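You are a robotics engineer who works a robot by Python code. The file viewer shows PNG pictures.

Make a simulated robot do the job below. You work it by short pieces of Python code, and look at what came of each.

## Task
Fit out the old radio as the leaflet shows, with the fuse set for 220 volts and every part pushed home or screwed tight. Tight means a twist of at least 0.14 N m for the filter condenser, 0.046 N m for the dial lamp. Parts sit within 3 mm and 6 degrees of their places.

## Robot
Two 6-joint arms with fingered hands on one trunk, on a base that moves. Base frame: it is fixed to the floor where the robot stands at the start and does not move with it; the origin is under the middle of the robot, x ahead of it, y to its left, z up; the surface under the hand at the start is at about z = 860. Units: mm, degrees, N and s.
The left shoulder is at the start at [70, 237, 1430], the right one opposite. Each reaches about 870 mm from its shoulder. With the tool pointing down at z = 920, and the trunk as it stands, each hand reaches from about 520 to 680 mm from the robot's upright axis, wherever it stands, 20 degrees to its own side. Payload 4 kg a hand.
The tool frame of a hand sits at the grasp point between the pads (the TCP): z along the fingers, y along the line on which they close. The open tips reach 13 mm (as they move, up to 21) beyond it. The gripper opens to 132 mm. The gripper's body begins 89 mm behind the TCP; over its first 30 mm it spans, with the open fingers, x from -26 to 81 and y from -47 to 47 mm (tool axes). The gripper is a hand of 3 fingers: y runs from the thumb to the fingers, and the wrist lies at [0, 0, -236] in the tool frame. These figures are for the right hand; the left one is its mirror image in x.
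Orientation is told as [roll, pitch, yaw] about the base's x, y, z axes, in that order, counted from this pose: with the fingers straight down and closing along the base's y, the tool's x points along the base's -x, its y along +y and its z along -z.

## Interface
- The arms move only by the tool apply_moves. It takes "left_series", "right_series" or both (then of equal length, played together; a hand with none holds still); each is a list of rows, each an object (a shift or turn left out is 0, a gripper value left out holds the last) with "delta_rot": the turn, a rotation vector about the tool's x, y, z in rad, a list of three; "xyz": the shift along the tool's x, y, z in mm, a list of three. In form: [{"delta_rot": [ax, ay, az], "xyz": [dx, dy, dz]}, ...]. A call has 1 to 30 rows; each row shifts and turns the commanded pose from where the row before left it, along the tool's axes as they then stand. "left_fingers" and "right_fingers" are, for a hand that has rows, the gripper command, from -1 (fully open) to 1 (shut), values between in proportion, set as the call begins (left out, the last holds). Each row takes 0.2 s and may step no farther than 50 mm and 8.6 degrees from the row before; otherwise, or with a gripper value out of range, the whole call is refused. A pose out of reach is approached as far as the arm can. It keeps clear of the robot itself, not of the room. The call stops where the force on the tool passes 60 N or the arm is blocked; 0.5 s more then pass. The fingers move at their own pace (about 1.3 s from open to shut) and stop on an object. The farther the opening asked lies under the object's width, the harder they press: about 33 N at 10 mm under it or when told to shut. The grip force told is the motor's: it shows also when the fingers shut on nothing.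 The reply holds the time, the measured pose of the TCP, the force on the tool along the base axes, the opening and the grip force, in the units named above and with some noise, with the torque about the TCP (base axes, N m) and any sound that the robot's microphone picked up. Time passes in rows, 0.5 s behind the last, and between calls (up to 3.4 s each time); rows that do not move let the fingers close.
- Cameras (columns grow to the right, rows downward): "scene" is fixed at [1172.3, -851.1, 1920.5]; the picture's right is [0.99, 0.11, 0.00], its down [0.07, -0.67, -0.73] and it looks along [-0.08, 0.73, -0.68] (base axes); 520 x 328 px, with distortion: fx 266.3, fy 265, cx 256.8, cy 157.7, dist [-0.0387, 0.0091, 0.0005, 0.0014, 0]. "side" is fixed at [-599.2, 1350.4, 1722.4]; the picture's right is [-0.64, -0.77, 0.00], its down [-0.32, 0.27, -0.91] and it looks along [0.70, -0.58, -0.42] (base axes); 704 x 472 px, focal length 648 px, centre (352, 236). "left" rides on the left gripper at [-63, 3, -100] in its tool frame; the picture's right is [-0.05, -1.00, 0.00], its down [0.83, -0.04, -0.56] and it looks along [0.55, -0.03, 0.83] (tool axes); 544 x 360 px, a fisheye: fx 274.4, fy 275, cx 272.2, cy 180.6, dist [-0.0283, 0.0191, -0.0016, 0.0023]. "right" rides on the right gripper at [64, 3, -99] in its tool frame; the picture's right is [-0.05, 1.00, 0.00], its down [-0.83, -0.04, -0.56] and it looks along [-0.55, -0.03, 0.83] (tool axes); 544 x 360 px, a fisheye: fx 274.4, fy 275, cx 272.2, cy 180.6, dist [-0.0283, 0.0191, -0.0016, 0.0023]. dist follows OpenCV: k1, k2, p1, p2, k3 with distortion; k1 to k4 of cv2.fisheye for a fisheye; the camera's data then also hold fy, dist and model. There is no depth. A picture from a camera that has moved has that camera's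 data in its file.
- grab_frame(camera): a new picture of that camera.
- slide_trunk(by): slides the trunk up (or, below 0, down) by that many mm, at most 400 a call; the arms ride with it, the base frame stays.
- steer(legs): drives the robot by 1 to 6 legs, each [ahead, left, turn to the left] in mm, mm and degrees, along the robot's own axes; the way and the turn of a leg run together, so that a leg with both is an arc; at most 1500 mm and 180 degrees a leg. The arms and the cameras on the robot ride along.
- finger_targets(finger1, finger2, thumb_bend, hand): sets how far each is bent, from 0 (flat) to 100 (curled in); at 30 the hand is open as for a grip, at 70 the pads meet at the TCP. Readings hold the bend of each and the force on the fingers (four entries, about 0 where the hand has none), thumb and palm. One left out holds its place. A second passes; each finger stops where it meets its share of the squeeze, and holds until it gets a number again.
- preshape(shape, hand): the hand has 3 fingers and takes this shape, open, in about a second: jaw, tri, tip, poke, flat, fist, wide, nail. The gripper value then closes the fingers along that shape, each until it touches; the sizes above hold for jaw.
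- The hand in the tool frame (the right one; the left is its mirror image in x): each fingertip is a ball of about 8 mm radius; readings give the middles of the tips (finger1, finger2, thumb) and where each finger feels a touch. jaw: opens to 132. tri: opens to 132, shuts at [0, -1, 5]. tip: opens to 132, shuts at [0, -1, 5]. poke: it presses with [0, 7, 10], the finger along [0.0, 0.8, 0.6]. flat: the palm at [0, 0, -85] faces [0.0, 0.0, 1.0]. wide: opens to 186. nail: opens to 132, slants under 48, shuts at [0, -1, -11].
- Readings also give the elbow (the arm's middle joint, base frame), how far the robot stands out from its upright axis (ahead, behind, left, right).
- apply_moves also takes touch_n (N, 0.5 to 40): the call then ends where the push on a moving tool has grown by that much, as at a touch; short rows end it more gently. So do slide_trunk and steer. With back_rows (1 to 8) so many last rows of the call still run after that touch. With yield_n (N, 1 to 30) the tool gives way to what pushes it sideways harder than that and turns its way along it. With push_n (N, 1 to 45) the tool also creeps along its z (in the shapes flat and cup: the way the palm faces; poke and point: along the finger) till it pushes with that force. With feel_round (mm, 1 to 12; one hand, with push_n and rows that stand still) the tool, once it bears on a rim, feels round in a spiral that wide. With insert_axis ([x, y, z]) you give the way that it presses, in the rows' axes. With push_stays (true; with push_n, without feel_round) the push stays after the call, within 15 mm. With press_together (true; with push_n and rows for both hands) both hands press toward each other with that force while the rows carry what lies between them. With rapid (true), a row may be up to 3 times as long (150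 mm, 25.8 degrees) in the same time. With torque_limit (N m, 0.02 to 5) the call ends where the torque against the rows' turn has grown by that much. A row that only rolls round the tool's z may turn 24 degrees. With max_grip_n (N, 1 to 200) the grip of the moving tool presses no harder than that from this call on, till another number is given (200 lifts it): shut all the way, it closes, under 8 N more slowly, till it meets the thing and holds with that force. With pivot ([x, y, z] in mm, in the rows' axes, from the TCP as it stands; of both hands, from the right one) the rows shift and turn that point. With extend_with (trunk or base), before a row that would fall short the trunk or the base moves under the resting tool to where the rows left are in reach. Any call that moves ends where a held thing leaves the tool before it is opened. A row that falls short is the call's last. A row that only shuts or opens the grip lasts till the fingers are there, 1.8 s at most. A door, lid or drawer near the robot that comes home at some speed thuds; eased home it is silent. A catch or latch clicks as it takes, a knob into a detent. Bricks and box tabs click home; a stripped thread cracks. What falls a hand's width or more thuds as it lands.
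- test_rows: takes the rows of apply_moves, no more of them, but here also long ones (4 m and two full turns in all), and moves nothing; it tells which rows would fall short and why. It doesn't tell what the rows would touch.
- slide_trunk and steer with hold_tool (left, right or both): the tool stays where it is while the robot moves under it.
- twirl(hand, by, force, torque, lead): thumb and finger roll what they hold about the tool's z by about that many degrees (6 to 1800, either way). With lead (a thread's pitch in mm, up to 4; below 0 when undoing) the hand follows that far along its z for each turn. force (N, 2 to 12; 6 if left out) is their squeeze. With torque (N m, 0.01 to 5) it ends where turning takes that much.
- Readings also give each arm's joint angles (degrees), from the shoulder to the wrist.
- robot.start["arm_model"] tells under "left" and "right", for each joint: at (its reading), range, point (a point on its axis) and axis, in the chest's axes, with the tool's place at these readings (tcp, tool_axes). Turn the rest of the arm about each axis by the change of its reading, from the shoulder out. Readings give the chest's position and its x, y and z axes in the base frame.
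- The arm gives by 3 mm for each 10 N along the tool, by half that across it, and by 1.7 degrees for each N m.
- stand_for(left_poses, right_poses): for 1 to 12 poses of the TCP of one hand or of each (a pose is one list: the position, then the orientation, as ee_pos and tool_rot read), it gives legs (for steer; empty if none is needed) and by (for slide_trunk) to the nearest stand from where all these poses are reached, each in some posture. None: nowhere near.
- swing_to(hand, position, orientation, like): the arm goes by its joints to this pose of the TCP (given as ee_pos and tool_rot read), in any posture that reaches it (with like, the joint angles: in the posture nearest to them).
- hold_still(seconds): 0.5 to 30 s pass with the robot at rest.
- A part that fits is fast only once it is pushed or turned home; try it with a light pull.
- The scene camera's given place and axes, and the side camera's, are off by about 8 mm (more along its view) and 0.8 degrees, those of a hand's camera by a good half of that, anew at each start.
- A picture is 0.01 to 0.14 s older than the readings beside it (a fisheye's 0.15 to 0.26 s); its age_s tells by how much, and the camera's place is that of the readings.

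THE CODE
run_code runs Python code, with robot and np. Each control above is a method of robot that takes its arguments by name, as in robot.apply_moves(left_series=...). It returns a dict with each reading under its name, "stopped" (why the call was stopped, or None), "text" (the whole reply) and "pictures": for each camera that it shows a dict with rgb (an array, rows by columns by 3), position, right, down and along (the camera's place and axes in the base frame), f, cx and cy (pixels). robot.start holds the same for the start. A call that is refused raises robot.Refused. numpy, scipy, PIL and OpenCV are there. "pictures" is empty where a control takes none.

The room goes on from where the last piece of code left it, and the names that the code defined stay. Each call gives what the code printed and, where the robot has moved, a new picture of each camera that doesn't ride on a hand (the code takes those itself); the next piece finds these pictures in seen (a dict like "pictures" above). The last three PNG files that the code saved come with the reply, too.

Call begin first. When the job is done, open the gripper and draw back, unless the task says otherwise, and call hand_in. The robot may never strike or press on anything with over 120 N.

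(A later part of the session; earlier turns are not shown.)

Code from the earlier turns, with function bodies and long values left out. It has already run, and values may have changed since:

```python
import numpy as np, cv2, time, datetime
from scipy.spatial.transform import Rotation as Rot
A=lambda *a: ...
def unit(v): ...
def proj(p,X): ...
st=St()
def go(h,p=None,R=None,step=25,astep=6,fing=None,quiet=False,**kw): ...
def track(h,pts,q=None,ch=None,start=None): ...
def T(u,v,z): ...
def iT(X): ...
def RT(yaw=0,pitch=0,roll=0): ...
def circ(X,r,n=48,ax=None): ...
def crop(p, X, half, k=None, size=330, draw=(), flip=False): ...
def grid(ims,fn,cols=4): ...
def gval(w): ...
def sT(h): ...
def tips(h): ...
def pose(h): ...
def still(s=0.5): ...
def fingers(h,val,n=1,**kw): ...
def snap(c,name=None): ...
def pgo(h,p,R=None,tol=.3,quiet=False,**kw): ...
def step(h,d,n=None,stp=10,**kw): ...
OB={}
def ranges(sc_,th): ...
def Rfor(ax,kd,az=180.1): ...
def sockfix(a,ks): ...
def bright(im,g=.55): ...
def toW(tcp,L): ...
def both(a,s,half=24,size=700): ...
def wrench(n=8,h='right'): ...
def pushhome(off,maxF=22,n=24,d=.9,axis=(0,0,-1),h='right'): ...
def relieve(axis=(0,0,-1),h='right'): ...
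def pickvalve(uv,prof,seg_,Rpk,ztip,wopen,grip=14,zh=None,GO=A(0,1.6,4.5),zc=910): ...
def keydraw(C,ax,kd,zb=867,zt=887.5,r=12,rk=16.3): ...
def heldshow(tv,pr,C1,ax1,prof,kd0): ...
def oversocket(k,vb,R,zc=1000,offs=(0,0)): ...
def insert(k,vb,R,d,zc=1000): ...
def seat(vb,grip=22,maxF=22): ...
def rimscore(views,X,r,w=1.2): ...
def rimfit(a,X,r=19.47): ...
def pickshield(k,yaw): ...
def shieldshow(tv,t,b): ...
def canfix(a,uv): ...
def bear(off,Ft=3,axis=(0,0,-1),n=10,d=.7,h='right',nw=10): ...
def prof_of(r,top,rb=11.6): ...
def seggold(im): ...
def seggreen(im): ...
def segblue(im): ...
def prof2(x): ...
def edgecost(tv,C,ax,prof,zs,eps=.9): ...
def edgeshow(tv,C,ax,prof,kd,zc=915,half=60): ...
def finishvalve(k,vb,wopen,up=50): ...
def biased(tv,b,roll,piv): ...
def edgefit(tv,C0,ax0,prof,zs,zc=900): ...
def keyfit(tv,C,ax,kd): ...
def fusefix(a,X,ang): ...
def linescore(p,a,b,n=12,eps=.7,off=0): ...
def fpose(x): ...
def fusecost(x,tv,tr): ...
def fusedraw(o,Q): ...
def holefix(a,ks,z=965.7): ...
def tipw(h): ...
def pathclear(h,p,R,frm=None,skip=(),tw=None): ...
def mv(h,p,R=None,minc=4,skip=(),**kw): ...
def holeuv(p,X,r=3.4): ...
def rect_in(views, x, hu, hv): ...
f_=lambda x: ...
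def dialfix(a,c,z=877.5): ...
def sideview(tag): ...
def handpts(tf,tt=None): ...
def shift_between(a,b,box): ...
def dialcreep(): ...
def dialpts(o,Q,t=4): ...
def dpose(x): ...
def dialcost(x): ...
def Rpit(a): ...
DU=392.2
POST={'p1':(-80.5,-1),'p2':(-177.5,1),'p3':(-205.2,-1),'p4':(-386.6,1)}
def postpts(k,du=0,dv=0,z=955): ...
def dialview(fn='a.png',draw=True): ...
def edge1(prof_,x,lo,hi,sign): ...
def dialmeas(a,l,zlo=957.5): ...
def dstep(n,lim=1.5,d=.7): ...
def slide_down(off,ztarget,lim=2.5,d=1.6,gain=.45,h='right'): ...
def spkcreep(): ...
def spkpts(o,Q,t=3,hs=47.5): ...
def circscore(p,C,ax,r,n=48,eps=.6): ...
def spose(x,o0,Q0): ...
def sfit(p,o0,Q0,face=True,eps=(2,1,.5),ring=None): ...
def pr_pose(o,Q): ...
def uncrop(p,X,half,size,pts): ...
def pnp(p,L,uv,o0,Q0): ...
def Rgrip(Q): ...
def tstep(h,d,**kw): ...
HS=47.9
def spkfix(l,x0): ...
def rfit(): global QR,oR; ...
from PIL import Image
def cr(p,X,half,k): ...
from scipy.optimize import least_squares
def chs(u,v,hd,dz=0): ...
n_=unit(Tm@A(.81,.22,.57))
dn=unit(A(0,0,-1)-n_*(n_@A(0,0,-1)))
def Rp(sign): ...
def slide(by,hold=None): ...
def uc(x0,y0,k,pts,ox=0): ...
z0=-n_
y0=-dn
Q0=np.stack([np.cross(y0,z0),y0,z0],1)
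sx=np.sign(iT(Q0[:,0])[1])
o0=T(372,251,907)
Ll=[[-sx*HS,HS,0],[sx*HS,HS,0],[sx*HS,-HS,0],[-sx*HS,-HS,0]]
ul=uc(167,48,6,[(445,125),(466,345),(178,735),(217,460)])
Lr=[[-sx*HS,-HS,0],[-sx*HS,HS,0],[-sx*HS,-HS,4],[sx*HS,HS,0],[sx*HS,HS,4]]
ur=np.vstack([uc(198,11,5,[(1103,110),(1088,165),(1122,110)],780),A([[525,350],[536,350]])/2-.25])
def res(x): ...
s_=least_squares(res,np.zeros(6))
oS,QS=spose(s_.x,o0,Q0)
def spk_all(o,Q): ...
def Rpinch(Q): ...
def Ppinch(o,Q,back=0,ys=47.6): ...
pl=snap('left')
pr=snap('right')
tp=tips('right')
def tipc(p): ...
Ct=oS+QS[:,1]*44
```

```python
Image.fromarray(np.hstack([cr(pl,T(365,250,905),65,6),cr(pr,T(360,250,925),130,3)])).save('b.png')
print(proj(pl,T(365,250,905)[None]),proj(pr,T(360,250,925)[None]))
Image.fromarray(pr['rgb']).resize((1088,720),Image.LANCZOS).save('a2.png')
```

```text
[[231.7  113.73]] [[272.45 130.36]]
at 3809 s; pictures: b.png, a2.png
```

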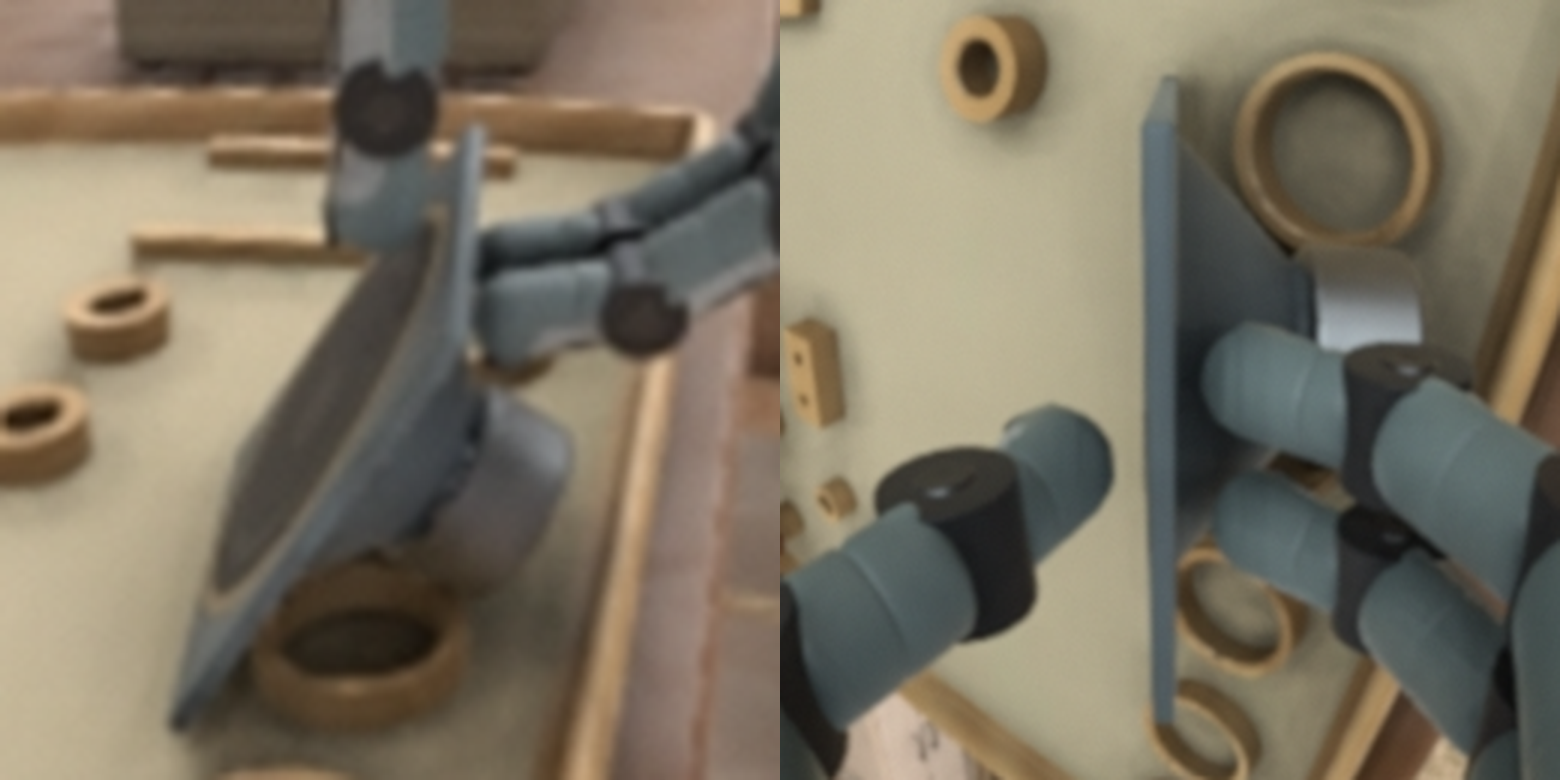

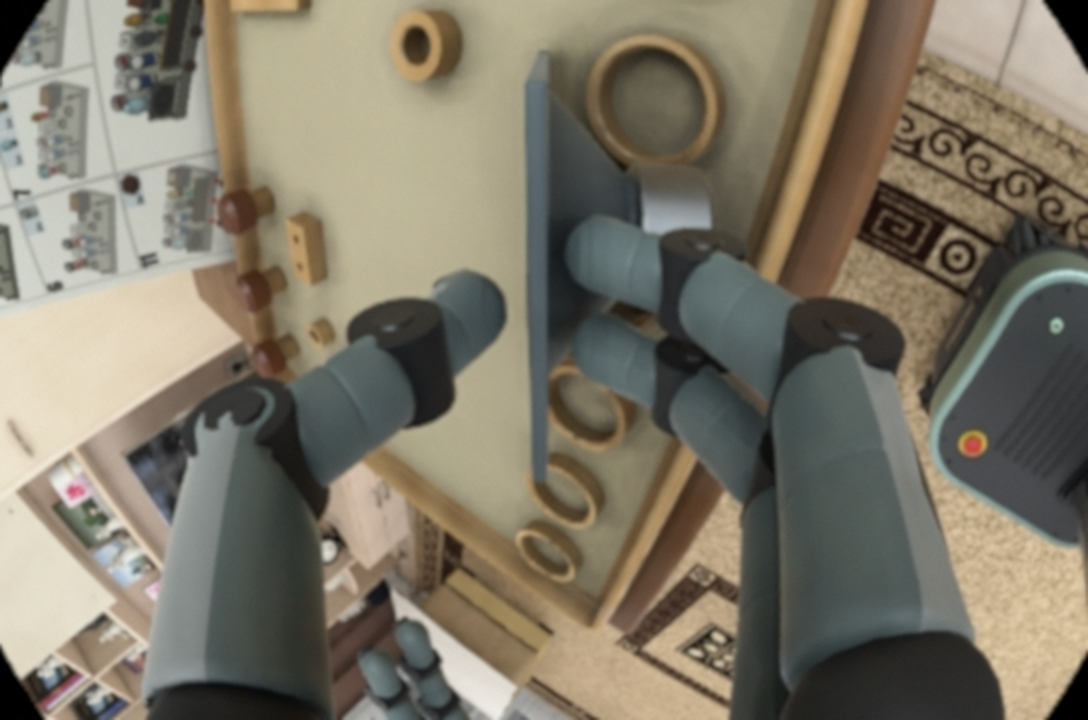

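```python
o0,Q0=oS,QS
Ll=[[-sx*HS,HS,0],[sx*HS,HS,0],[sx*HS,-HS,0],[-sx*HS,-HS,0]]; ul=uc(166,48,6,[(466,125),(457,330),(170,722),(238,460)])
Lr=[[-sx*HS,-HS,0],[-sx*HS,-HS,4],[-sx*HS,HS,0],[-sx*HS,HS,4],[sx*HS,HS,0],[sx*HS,HS,4]]; ur=A([[541,51],[551,51],[526,84],[548,84],[534,480],[546,480]])/2-.25
s_=least_squares(res,np.zeros(6)); print(s_.fun.round(1)); oS,QS=spose(s_.x,o0,Q0)
print(iT(oS),iT(QS[:,0]),iT(QS[:,2]), 'moved',iT(oS)-iT(o0))
for l in Ll: print(iT(oS+QS@A(l)))
print('tips in speaker frame',((tips('right')-oS)@QS).round(1))
print(track('right',[(Ppinch(oS,QS,0),Rpinch(QS))]))
pr_old=pr
still(3); pr=snap('right')
grid([crop(pr_old,Ct,75,size=760,draw=spk_all(oS,QS)[:2]),crop(pr,Ct,75,size=760,draw=spk_all(oS,QS)[:2])],'b.png',2)
```

```text
[ 2.2  0.2  0.2  1.4  1.   1.2  1.3 -0.9 -1.1  0.6 -0.1  0.6 -0.5 -0.3  0.3 -0.3 -1.4 -0.3  0.3 -0.2]
[376.67 255.96 905.28] [ 0.15 -0.99 -0.01] [-0.82 -0.12 -0.56] moved [-1.12 -2.49  0.05]
[357.15 204.37 944.6 ]
[343.01 299.12 945.2 ]
[396.19 307.55 865.96]
[410.33 212.8  865.36]
tips in speaker frame [[ 12.1  41.2  15.1]
 [-12.1  41.5  16.9]
 [ -1.2  43.  -14.6]]
(array([ -0.,  11.,   0.,  94.,  17., -61., 171.]), np.float64(0.6), np.float64(0.1))
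at 3812 s; pictures: scene, side, b.png
```

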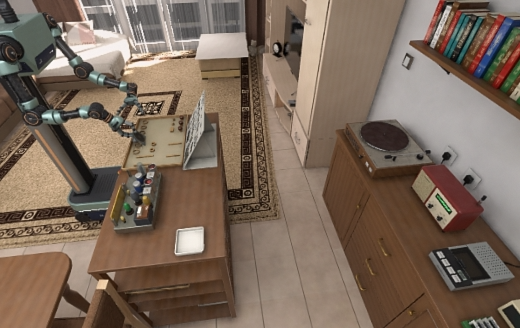

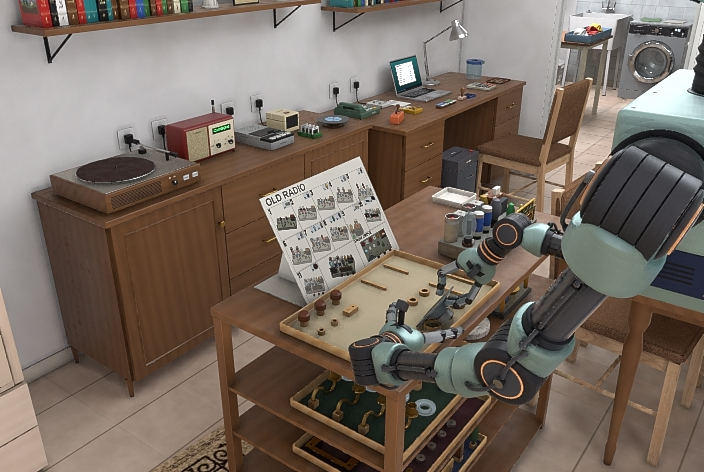

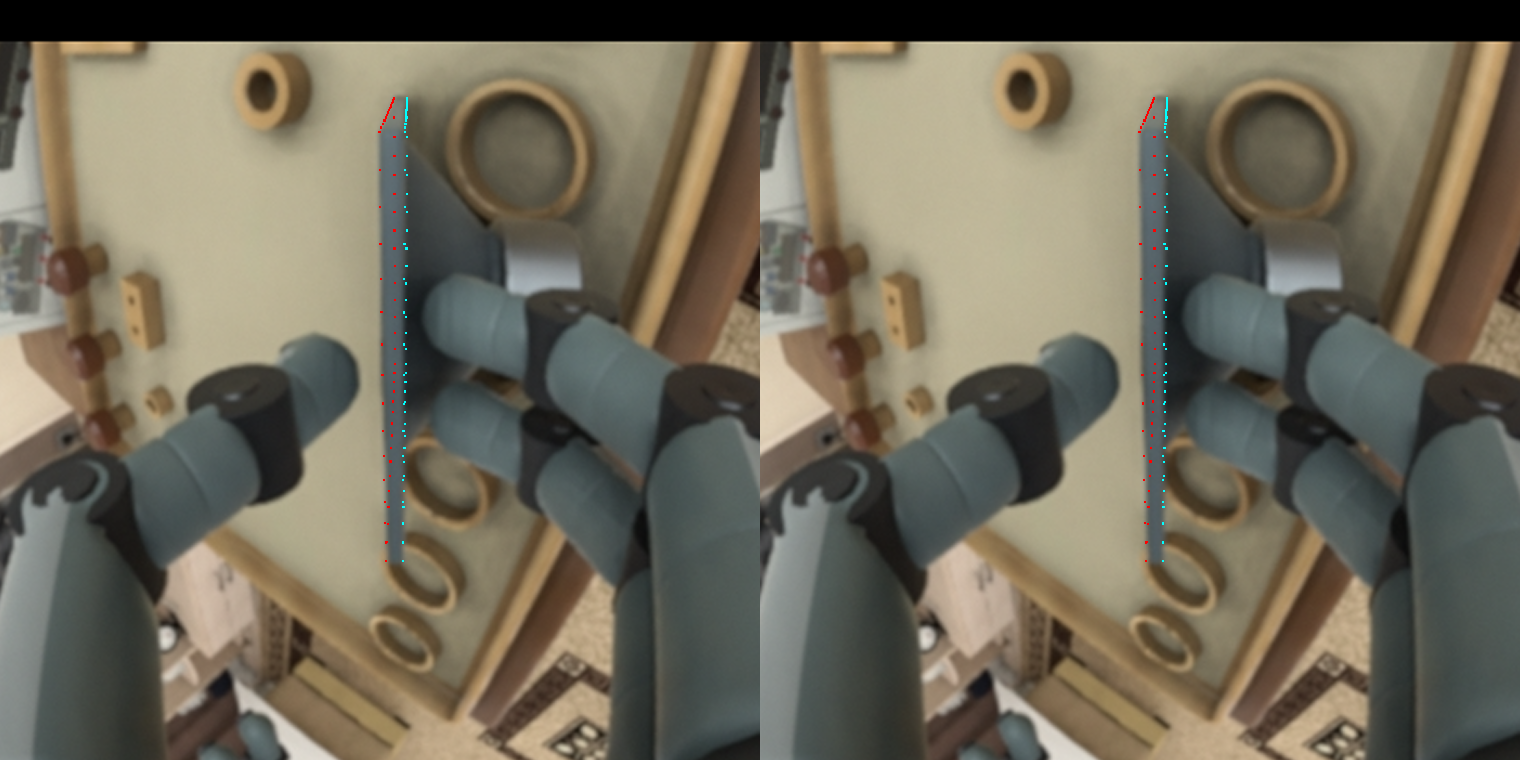

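```python
Rg=Rpinch(QS); Rcur=pose('right')[1]
Rg2=Rcur@Rot.from_rotvec(Rot.from_matrix(Rcur.T@Rg).as_rotvec()*.8).as_matrix()
pgo('right',Ppinch(oS,QS,0,47.2)+QS[:,2]*.3,Rg2,quiet=True)
print('tips in speaker frame',((tips('right')-oS)@QS).round(1))
F0=wrench(3)[0]; print('F0',F0)
fingers('right',1,n=3,max_grip_n=22)
still(.5)
sT('right'); print(st.r['right_fingertips'],st.r['right_finger forces'],st.r['right_bend'])
print('tips in speaker frame',((tips('right')-oS)@QS).round(1))
print(wrench(2))
pl=snap('left'); pr=snap('right')
grid([crop(pl,Ct,45,size=760,draw=spk_all(oS,QS)[:2]),crop(pr,Ct,70,size=760,draw=spk_all(oS,QS)[:2])],'b.png',2)
print(st.r['text'][-900:])
```

```text
tips in speaker frame [[ 12.2  42.1  16.1]
 [-11.7  43.8  16.4]
 [  0.2  43.3 -14.2]]
F0 [-0.05 -0.01 -0.02]
right t 3817.2 uvz [348.5 251.1 943. ] rpy [-34.3  -0.3  99.2] F [-1.8 -0.1  2.9] M [-0.068, 0.182, 0.0] w 0.3 g 22.2 q [ -1   9   0  97  15 -62 171]
[[11.7, 6.9, 4.5], [-12.0, 7.1, 5.5], [-0.1, -9.2, 4.4]] [10.6, 12.3, 0.0, 0.0, 19.8, 0.1] [71.0, 70.0, 70.0]
tips in speaker frame [[ 12.2  42.7   9.2]
 [-11.5  41.8   9.7]
 [  0.2  42.9  -6.7]]
(array([-2.41, -0.64,  2.2 ]), array([-0.01,  0.18, -0.01]))
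 -9.8, 0.0, 48.9, 74.7, -75.5, -20.1]
left_elbow: [-167.9, 682.5, 1161.6]
right_ee_pos: [277.6, 326.4, 943.1]
right_tool_rot: [-34.0, -0.2, 113.3]
right_force: [-2.0, -1.6, 1.4]
right_mean force: [-2.05, -1.11, 2.18]
right_moment: [-0.07, 0.15, 0.01]
right_width: 0.3
right_gripper_force: 21.3
right_shape: jaw
right_bend: [71.0, 70.0, 70.0]
right_finger forces: [10.5, 12.4, 0.0, 0.0, 19.8, 0.0]
right_fingertips: [[11.7, 6.9, 4.5], [-12.0, 7.1, 5.5], [-0.1, -9.2, 4.4]]
right_touch: [[7.8, 4.4, 11.5], [-8.2, 4.9, 11.6], [0.2, -2.5, 5.3]]
right_joint angles: [-1.0, 9.3, 0.0, 96.6, 14.6, -61.8, 170.9]
right_elbow: [-155.2, 199.1, 1134.3]
trunk travel left (down, up): [-896.0, 44.0]
robot x, y, heading: [-316.6, 452.1, 14.0]
stands out: [586.0, 246.0, 300.0, 367.0]
chest position: [-313.6, 454.8, 1456.1]
chest axes: [[0.9698, 0.2439, -0.0015], [-0.2439, 0.9698, 0.0006], [0.0016, -0.0002, 1.0]]
at 3818 s; pictures: scene, side, b.png
```

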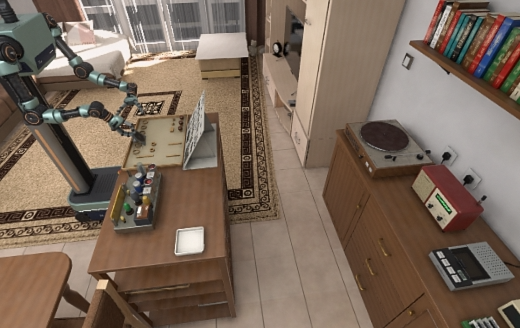

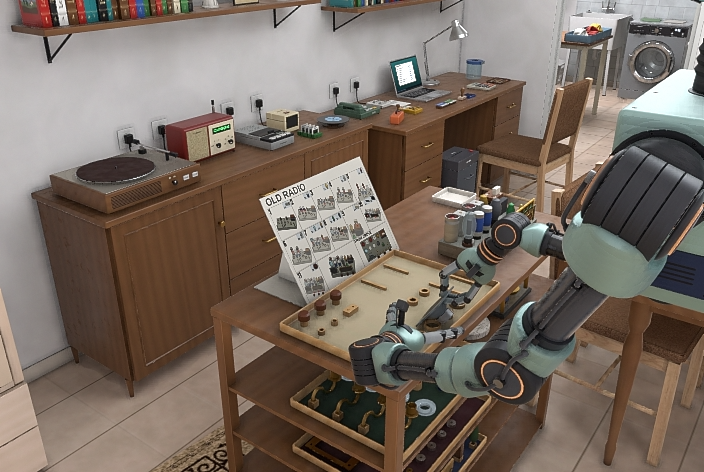

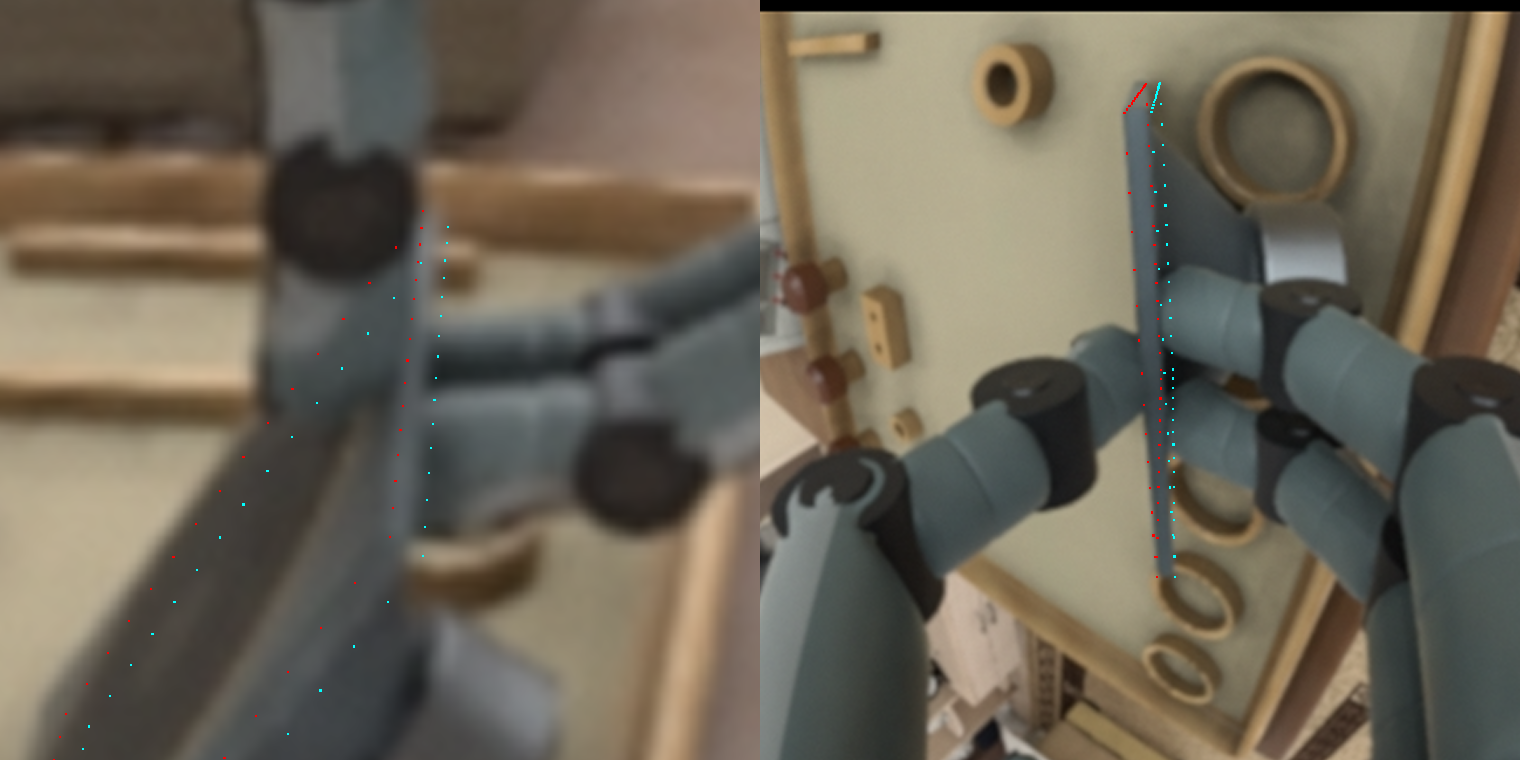

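```python
pr0=pr; tp0=pose('right')
for i in range(4):
    step('right',(0,0,2)); r=still(.5); print(iT(r['right_mean force']),r['right_width'],r['right_gripper_force'],r['right_finger forces'],r['right_touch'])
print(wrench(4))
pl=snap('left'); pr=snap('right')
tp1=pose('right'); o1=tp1[0]+tp1[1]@(tp0[1].T@(oS-tp0[0])); Q1=tp1[1]@tp0[1].T@QS
grid([crop(pl,o1,65,size=760,draw=spk_all(o1,Q1)[:3]),crop(pr,o1+Q1[:,1]*44,70,size=760,draw=spk_all(o1,Q1)[:3])],'b.png',2)
```

```text
[-0.88 -0.65 -1.77] 0.3 22.0 [10.9, 11.2, 0.0, 0.1, 19.1, 0.0] [[9.0, 4.4, 9.7], [-9.2, 3.6, 8.9], [-0.4, -1.9, 5.5]]
[ 0.01 -0.31 -2.49] 0.3 22.2 [10.4, 11.0, 0.0, 0.0, 19.3, 0.1] [[10.2, 3.5, 6.7], [-9.6, 2.7, 8.5], [-0.2, -2.0, 4.7]]
[-0.24  0.13 -2.29] 0.3 21.7 [10.6, 10.8, 0.0, 0.0, 18.9, 0.0] [[10.1, 3.3, 6.8], [-10.7, 3.1, 6.6], [-0.1, -1.6, 5.5]]
[-0.31 -0.04 -2.58] 0.3 22.1 [10.7, 10.8, 0.1, 0.1, 18.8, 0.1] [[10.0, 3.3, 6.4], [-10.2, 2.3, 7.3], [-0.3, -2.1, 5.0]]
(array([ 0.05,  0.08, -2.56]), array([-0.  ,  0.05, -0.01]))
at 3824 s; pictures: scene, side, b.png
```

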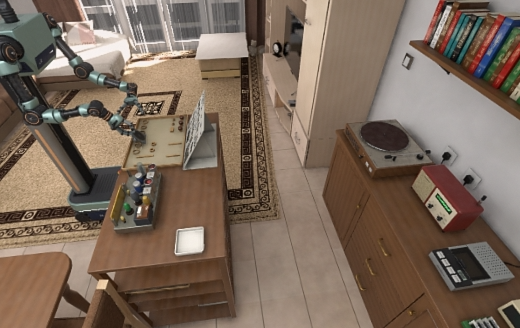

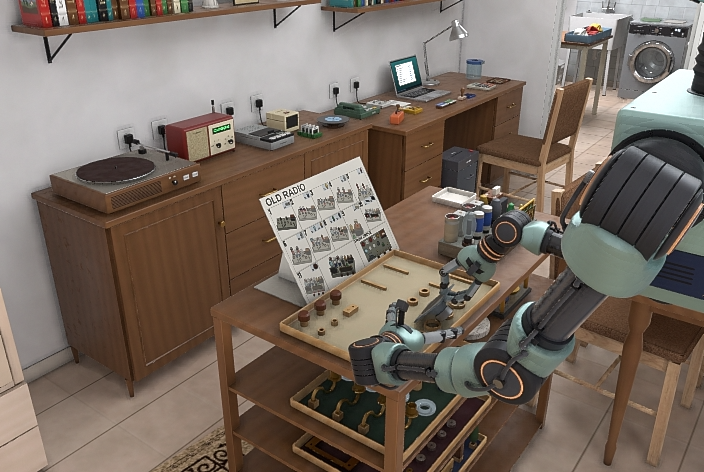

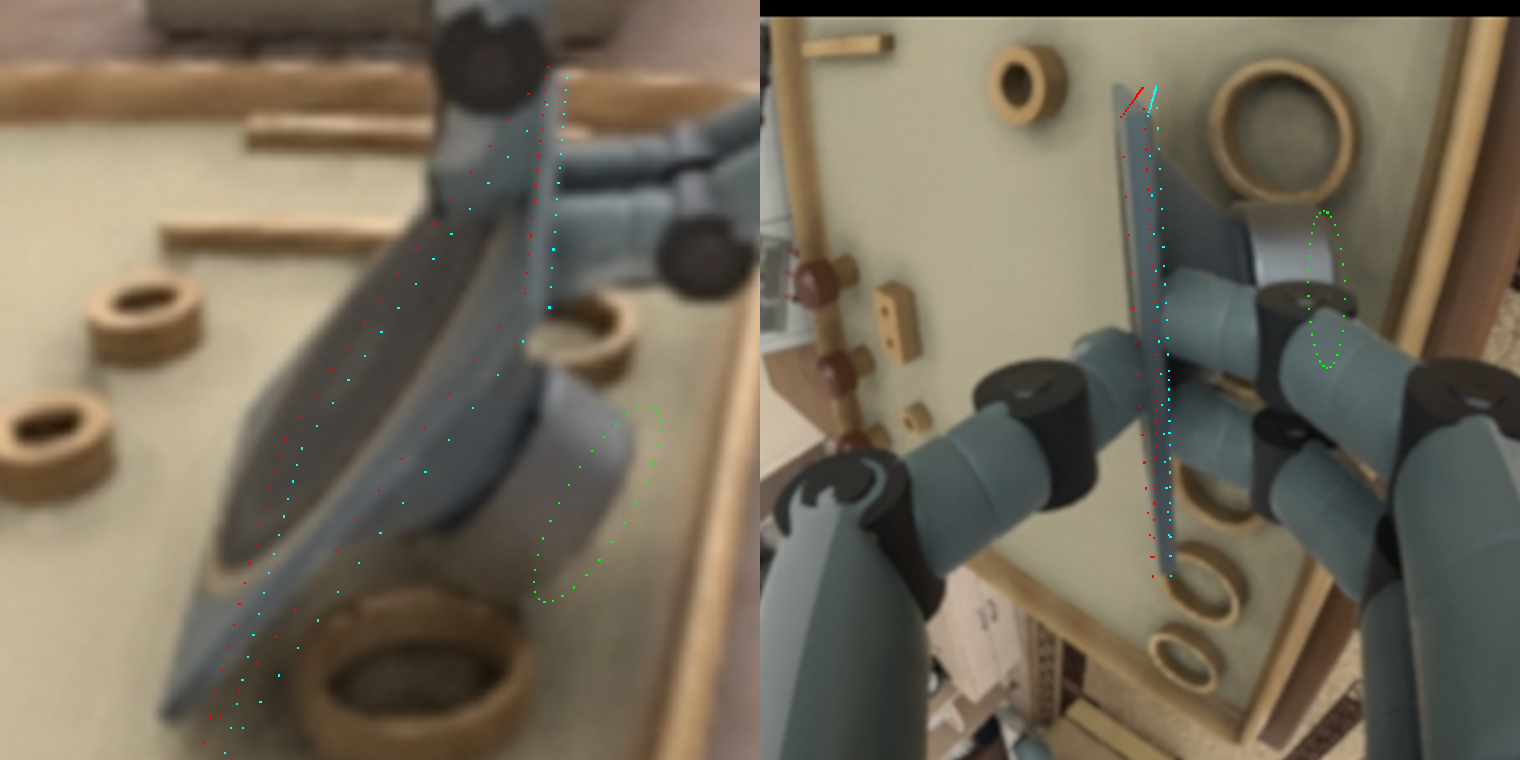

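```python
o0,Q0=o1,Q1
Ll=[[sx*HS,-HS,0],[-sx*HS,-HS,0],[-sx*HS,HS,0]]; ul=uncrop(pl,o1,65,760,[(163,712),(243,415),(552,70)])
Lr=[[-sx*HS,-HS,0],[-sx*HS,-HS,4],[-sx*HS,HS,0],[-sx*HS,HS,4],[sx*HS,HS,0],[sx*HS,HS,4]]
ur=uncrop(pr,o1+Q1[:,1]*44,70,760,A([(1114,86),(1127,84),(1126,113),(1151,110),(1162,572),(1177,570)])-A(760,0))
s_=least_squares(res,np.zeros(6)); print(s_.fun.round(1)); oS,QS=spose(s_.x,o0,Q0)
def inhand(o,Q):
    tp,tR=pose('right'); ot=tR.T@(o-tp); Qt=tR.T@Q
    e=np.degrees(Rot.from_matrix(Qt@Rpinch(np.eye(3))).as_rotvec())
    print('centre in tool',ot.round(1),'tilt',e.round(1),'tips in spk',((tips('right')-o)@Q).round(1).tolist()); return ot,Qt
oT,QT=inhand(oS,QS)
pr1=pr
for i in range(4):
    r=still(5); print(r['right_mean force'],r['right_width'],r['right_finger forces'],r['right_touch'])
pr=snap('right'); pl=snap('left')
Ct=oS+QS[:,1]*44
grid([crop(pr1,Ct,70,size=760,draw=spk_all(oS,QS)[:3]),crop(pr,Ct,70,size=760,draw=spk_all(oS,QS)[:3])],'b.png',2)
grid([crop(pl,oS,65,size=760,draw=spk_all(oS,QS)[:3])],'a.png',1)
```

```text
[ 0.1  0.9  1.1  0.  -0.1 -0.3 -0.5 -0.1 -0.3  0.3 -0.2 -0.3  0.5  0.2 -0.7 -0.1  0.5 -0. ]
centre in tool [ 1.1 -6.  47.6] tilt [5.5 0.8 0. ] tips in spk [[11.1, 44.0, 8.7], [-12.6, 43.3, 9.0], [-1.0, 43.4, -6.1]]
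[0.09, 0.03, -2.48] 0.3 [11.0, 10.7, 0.0, 0.0, 18.6, 0.0] [[10.5, 2.7, 7.6], [-10.8, 3.0, 6.5], [0.0, -2.0, 5.3]]
[-0.07, -0.11, -2.56] 0.3 [11.0, 10.6, 0.0, 0.0, 18.5, 0.0] [[10.5, 3.1, 6.8], [-10.6, 2.9, 6.6], [0.1, -1.7, 5.8]]
[-0.02, 0.05, -2.57] 0.3 [10.9, 10.8, 0.0, 0.0, 18.5, 0.1] [[10.2, 2.8, 7.2], [-10.8, 2.8, 7.4], [0.2, -2.1, 5.5]]
[-0.01, -0.08, -2.67] 0.3 [11.3, 10.7, 0.0, 0.0, 18.7, 0.0] [[10.3, 2.1, 6.8], [-9.2, 3.1, 7.7], [0.6, -1.8, 4.6]]
at 3844 s; pictures: scene, side, b.png, a.png
```

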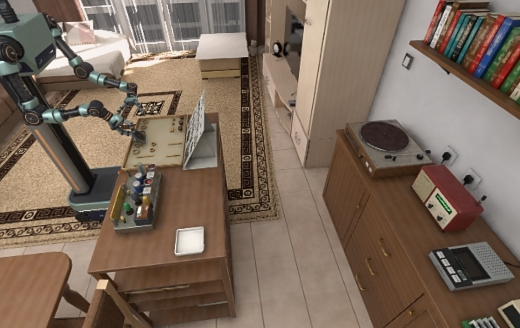

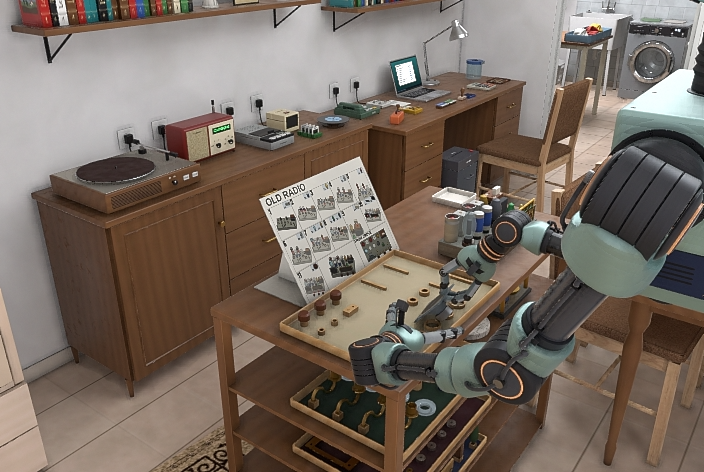

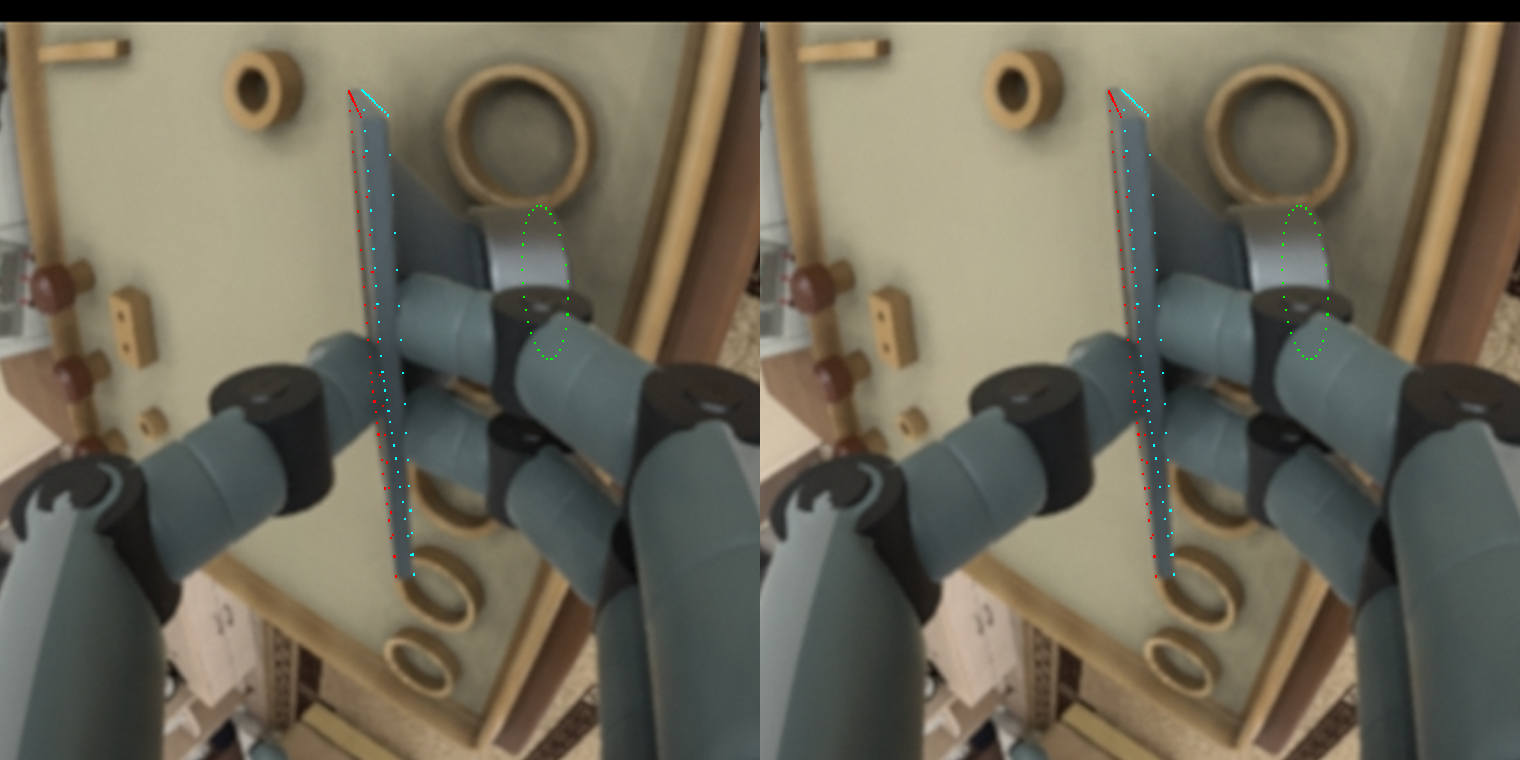

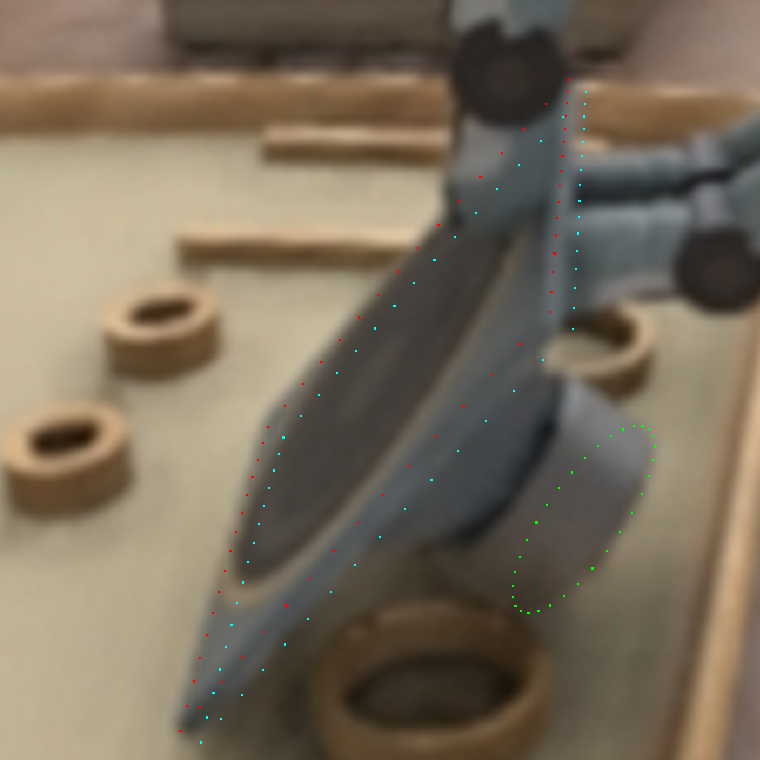

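```python
def spkW():
    tp,tR=pose('right'); return tp+tR@oT,tR@QT
def handview(p=None,size=380):
    p=p or snap('right'); o,Q=spkW(); tp,tR=pose('right')
    return crop(p,tp+tR@A(8,0,4),72,size=size,draw=spk_all(o,Q)[:3])
tp,tR=pose('right')
go('right',tp+A(0,0,30),tR,step=6,quiet=True)
ims=[]
R_end=RT(105)
print(track('right',[(T(400,275,978),R_end)]))
p0_=pose('right')[0]; rv=Rot.from_matrix(tR.T@R_end).as_rotvec()
for s in (.25,.5,.75,1):
    go('right',p0_+(T(400,275,982)-p0_)*s,tR@Rot.from_rotvec(rv*s).as_matrix(),step=6,astep=2.5,quiet=True)
    r=still(1); ims.append(handview()); print(iT(r['right_mean force']),r['right_width'],r['right_finger forces'],r['right_touch'])
    if r['right_mean force'][2]>-1.5: break
sT('right')
grid(ims,'b.png',4)
pl=snap('left'); o,Q=spkW(); grid([crop(pl,o,75,size=760,draw=spk_all(o,Q)[:3])],'a.png',1)
```

```text
(array([ 36.,   2.,   0.,  58.,   2., -95., 164.]), np.float64(2.7), np.float64(0.0))
[-0.09 -0.27 -2.84] 0.3 [11.3, 10.0, 0.0, 0.0, 18.7, 0.1] [[10.5, 2.2, 6.3], [-11.6, 3.6, 7.2], [-0.3, -1.8, 5.2]]
[-0.05 -0.03 -2.65] 0.3 [11.1, 9.7, 0.1, 0.1, 18.8, 0.0] [[11.2, 3.0, 5.9], [-10.6, 3.1, 5.9], [-0.6, -1.8, 5.2]]
[ 0.04 -0.03 -2.58] 0.3 [11.0, 9.4, 0.0, 0.1, 19.2, 0.1] [[11.0, 1.7, 5.4], [-11.1, 2.2, 4.8], [0.5, -1.5, 4.4]]
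[-0.15 -0.1  -2.45] 0.3 [10.7, 9.4, 0.1, 0.0, 19.5, 0.0] [[10.2, 1.1, 4.4], [-11.8, 0.9, 5.4], [0.2, -1.6, 4.7]]
right t 3854.8 uvz [400.2 274.9 981.7] rpy [ -0.   0. 105.] F [-0.2  0.  -2.6] M [0.017, -0.015, 0.04] w 0.3 g 21.4 q [ 34   1   0  64   0 -97 165]
at 3855 s; pictures: scene, side, b.png, a.png
```

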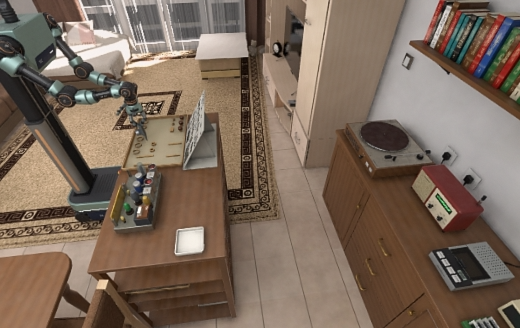

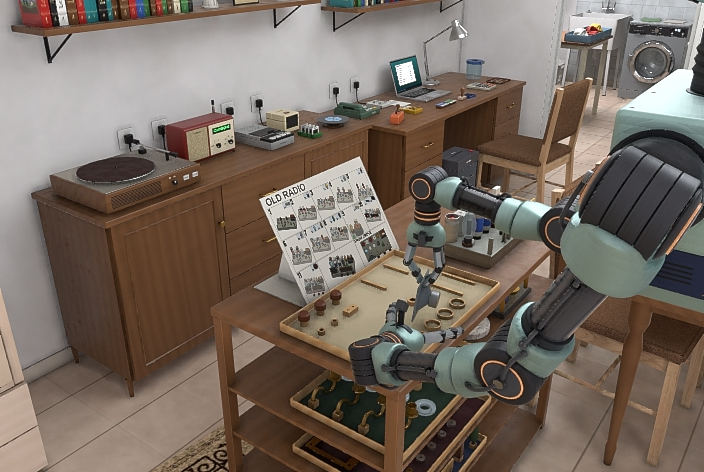

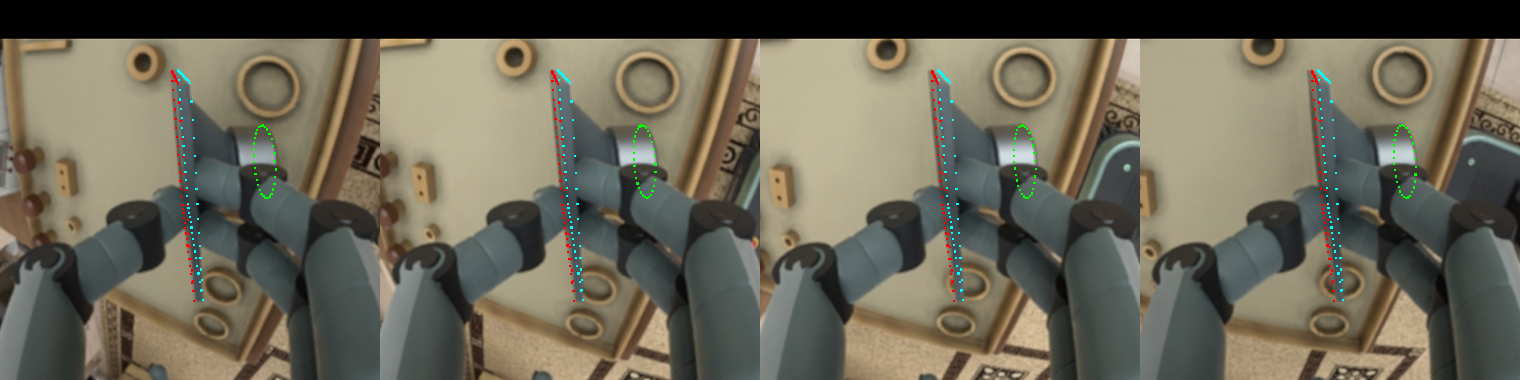

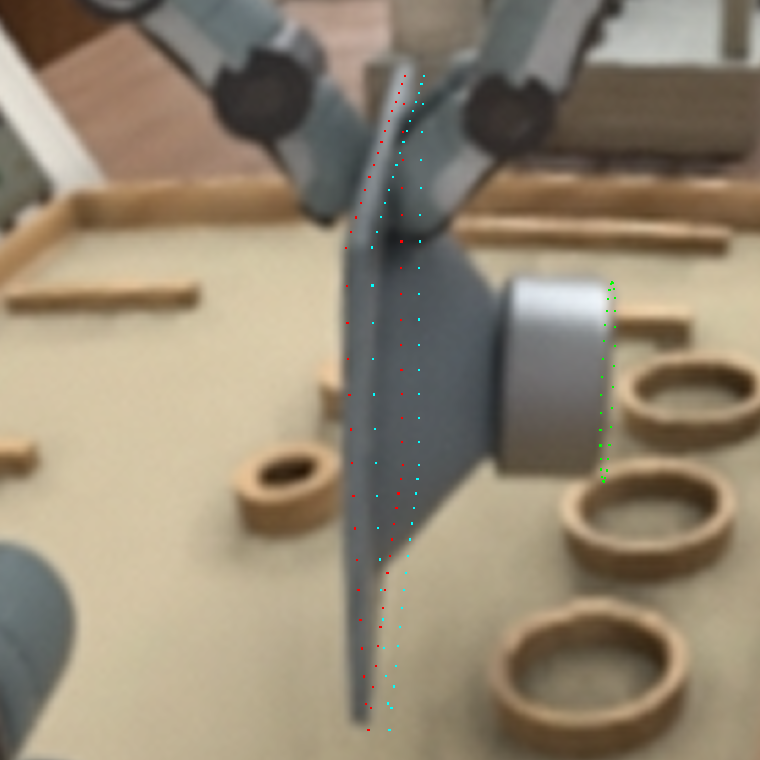

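```python
for o in OB: print(o if not isinstance(OB,dict) else (o,OB[o]))
print(POST,DU)
p_=T(400,275,985)
for yw in (-215,-170,-130,-90):
    go('right',p_,RT(yw),step=8,astep=4,quiet=True)
r=still(1); sT('right'); print(r['right_finger forces'],r['right_touch'])
pl=snap('left'); pr=snap('right'); o,Q=spkW()
grid([crop(pl,o,75,size=760,draw=spk_all(o,Q)[:3]),handview(pr,760)],'b.png',2)
```

```text
('chassis', ('b', 466, -238, 85, 165, 905.4, 0))
('trafo', ('b', 517, -365, 32, 33, 953, 0))
('board', ('b', 524, -365.4, 23, 29, 965.7, 0))
('p1', ('b', 391.8, np.float64(-82.72012471277563), 5.5, 5, 955, 0))
('p2', ('b', 391.8, np.float64(-175.66992601227045), 5.5, 5, 955, 0))
('p3', ('b', 391.8, np.float64(-206.40486040292413), 5.5, 5, 955, 0))
('p4', ('b', 391.8, np.float64(-385.885888812987), 5.5, 5, 955, 0))
('condR', ('c', 470.8, -211.4, 16.3, 987))
('condL', ('c', 470.8, -157.2, 16.3, 987))
('tray', ('b', 495, 255, 165, 245, 866, 0))
('rimL', ('b', 495, 498, 168, 5, 889, 0))
('rimR', ('b', 495, 10, 168, 5, 889, 0))
('rimF', ('b', 330, 255, 5, 248, 889, 0))
('rimB', ('b', 650.8, 255, 2.8, 248, 883, 0))
('knobA', ('c', np.float64(617.7663213970183), np.float64(332.5325030941545), 15.5, 900))
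('knobB', ('c', np.float64(617.6646112801335), np.float64(395.3354650367275), 15.5, 900))
('knobC', ('c', np.float64(617.2335322647616), np.float64(457.83735639772925), 15.5, 900))
('lampR', ('c', np.float64(426.1950897001789), np.float64(-371.68687913931944), 7.5, 952))
('lampL', ('c', np.float64(422.2852365174527), np.float64(-220.9623901945364), 7.5, 952))
('canR', ('b', 524.5, -252.6, 17, 17, 976, 0))
('canL', ('b', 524.7, -150.3, 17, 17, 976, 0))
('redR', ('c', np.float64(524.7325808976474), np.float64(-201.10667963210855), 15, 975))
('redL', ('c', np.float64(525.0840778197886), np.float64(-98.97801242708312), 15, 976))
('shR', ('c', np.float64(524.7325808976474), np.float64(-201.10667963210855), 20.3, 981.5))
('shL', ('c', np.float64(525.0840778197886), np.float64(-98.97801242708312), 20.3, 981.5))
('glass', ('c', np.float64(468.71814259937895), np.float64(-98.61812802780685), 19.8, 985))
('gold', ('c', np.float64(524.7158439152577), np.float64(-299.6823017303341), 16.2, 982))
('green', ('c', np.float64(438.1408790728962), np.float64(-317.59938824573715), 13, 972.5))
('grey', ('c', np.float64(468.34412471223516), np.float64(-267.461487558551), 18.9, 975))
('fuse', ('b', np.float64(515.5265557352398), np.float64(-374.9633203493346), 6.5, 15.5, 987, 0))
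('table', ('b', 643, -40, 330, 620, 860, 0))
('dining', ('b', -400, -1100, 580, 745, 766, 0))
('greyN', ('c', np.float64(468.34412471223516), np.float64(-267.461487558551), 13.6, 995))
('glassN', ('c', np.float64(468.71814259937895), np.float64(-98.61812802780685), 15, 1008))
('ring0', ('c', np.float64(459.12908100041614), np.float64(157.43873528334063), 14, 877))
('ring1', ('c', np.float64(459.54518849369964), np.float64(215.76177802333427), 14, 877))
('dial', ('b', 392.2, -296.0, 2, 90, 977.5, 0))
{'p1': (-80.5, -1), 'p2': (-177.5, 1), 'p3': (-205.2, -1), 'p4': (-386.6, 1)} 392.2
right t 3866.4 uvz [399.9 275.2 984.8] rpy [ -0.   -0.1 -90. ] F [-0.1 -0.9 -2.7] M [0.017, -0.015, 0.02] w 0.3 g 21.7 q [ 35   1   0  63   0 -98   0]
[10.3, 9.7, 0.0, 0.0, 19.6, 0.0] [[10.9, 1.8, 4.2], [-12.6, 2.2, 5.3], [0.1, -2.1, 5.6]]
at 3866 s; pictures: scene, side, b.png
```

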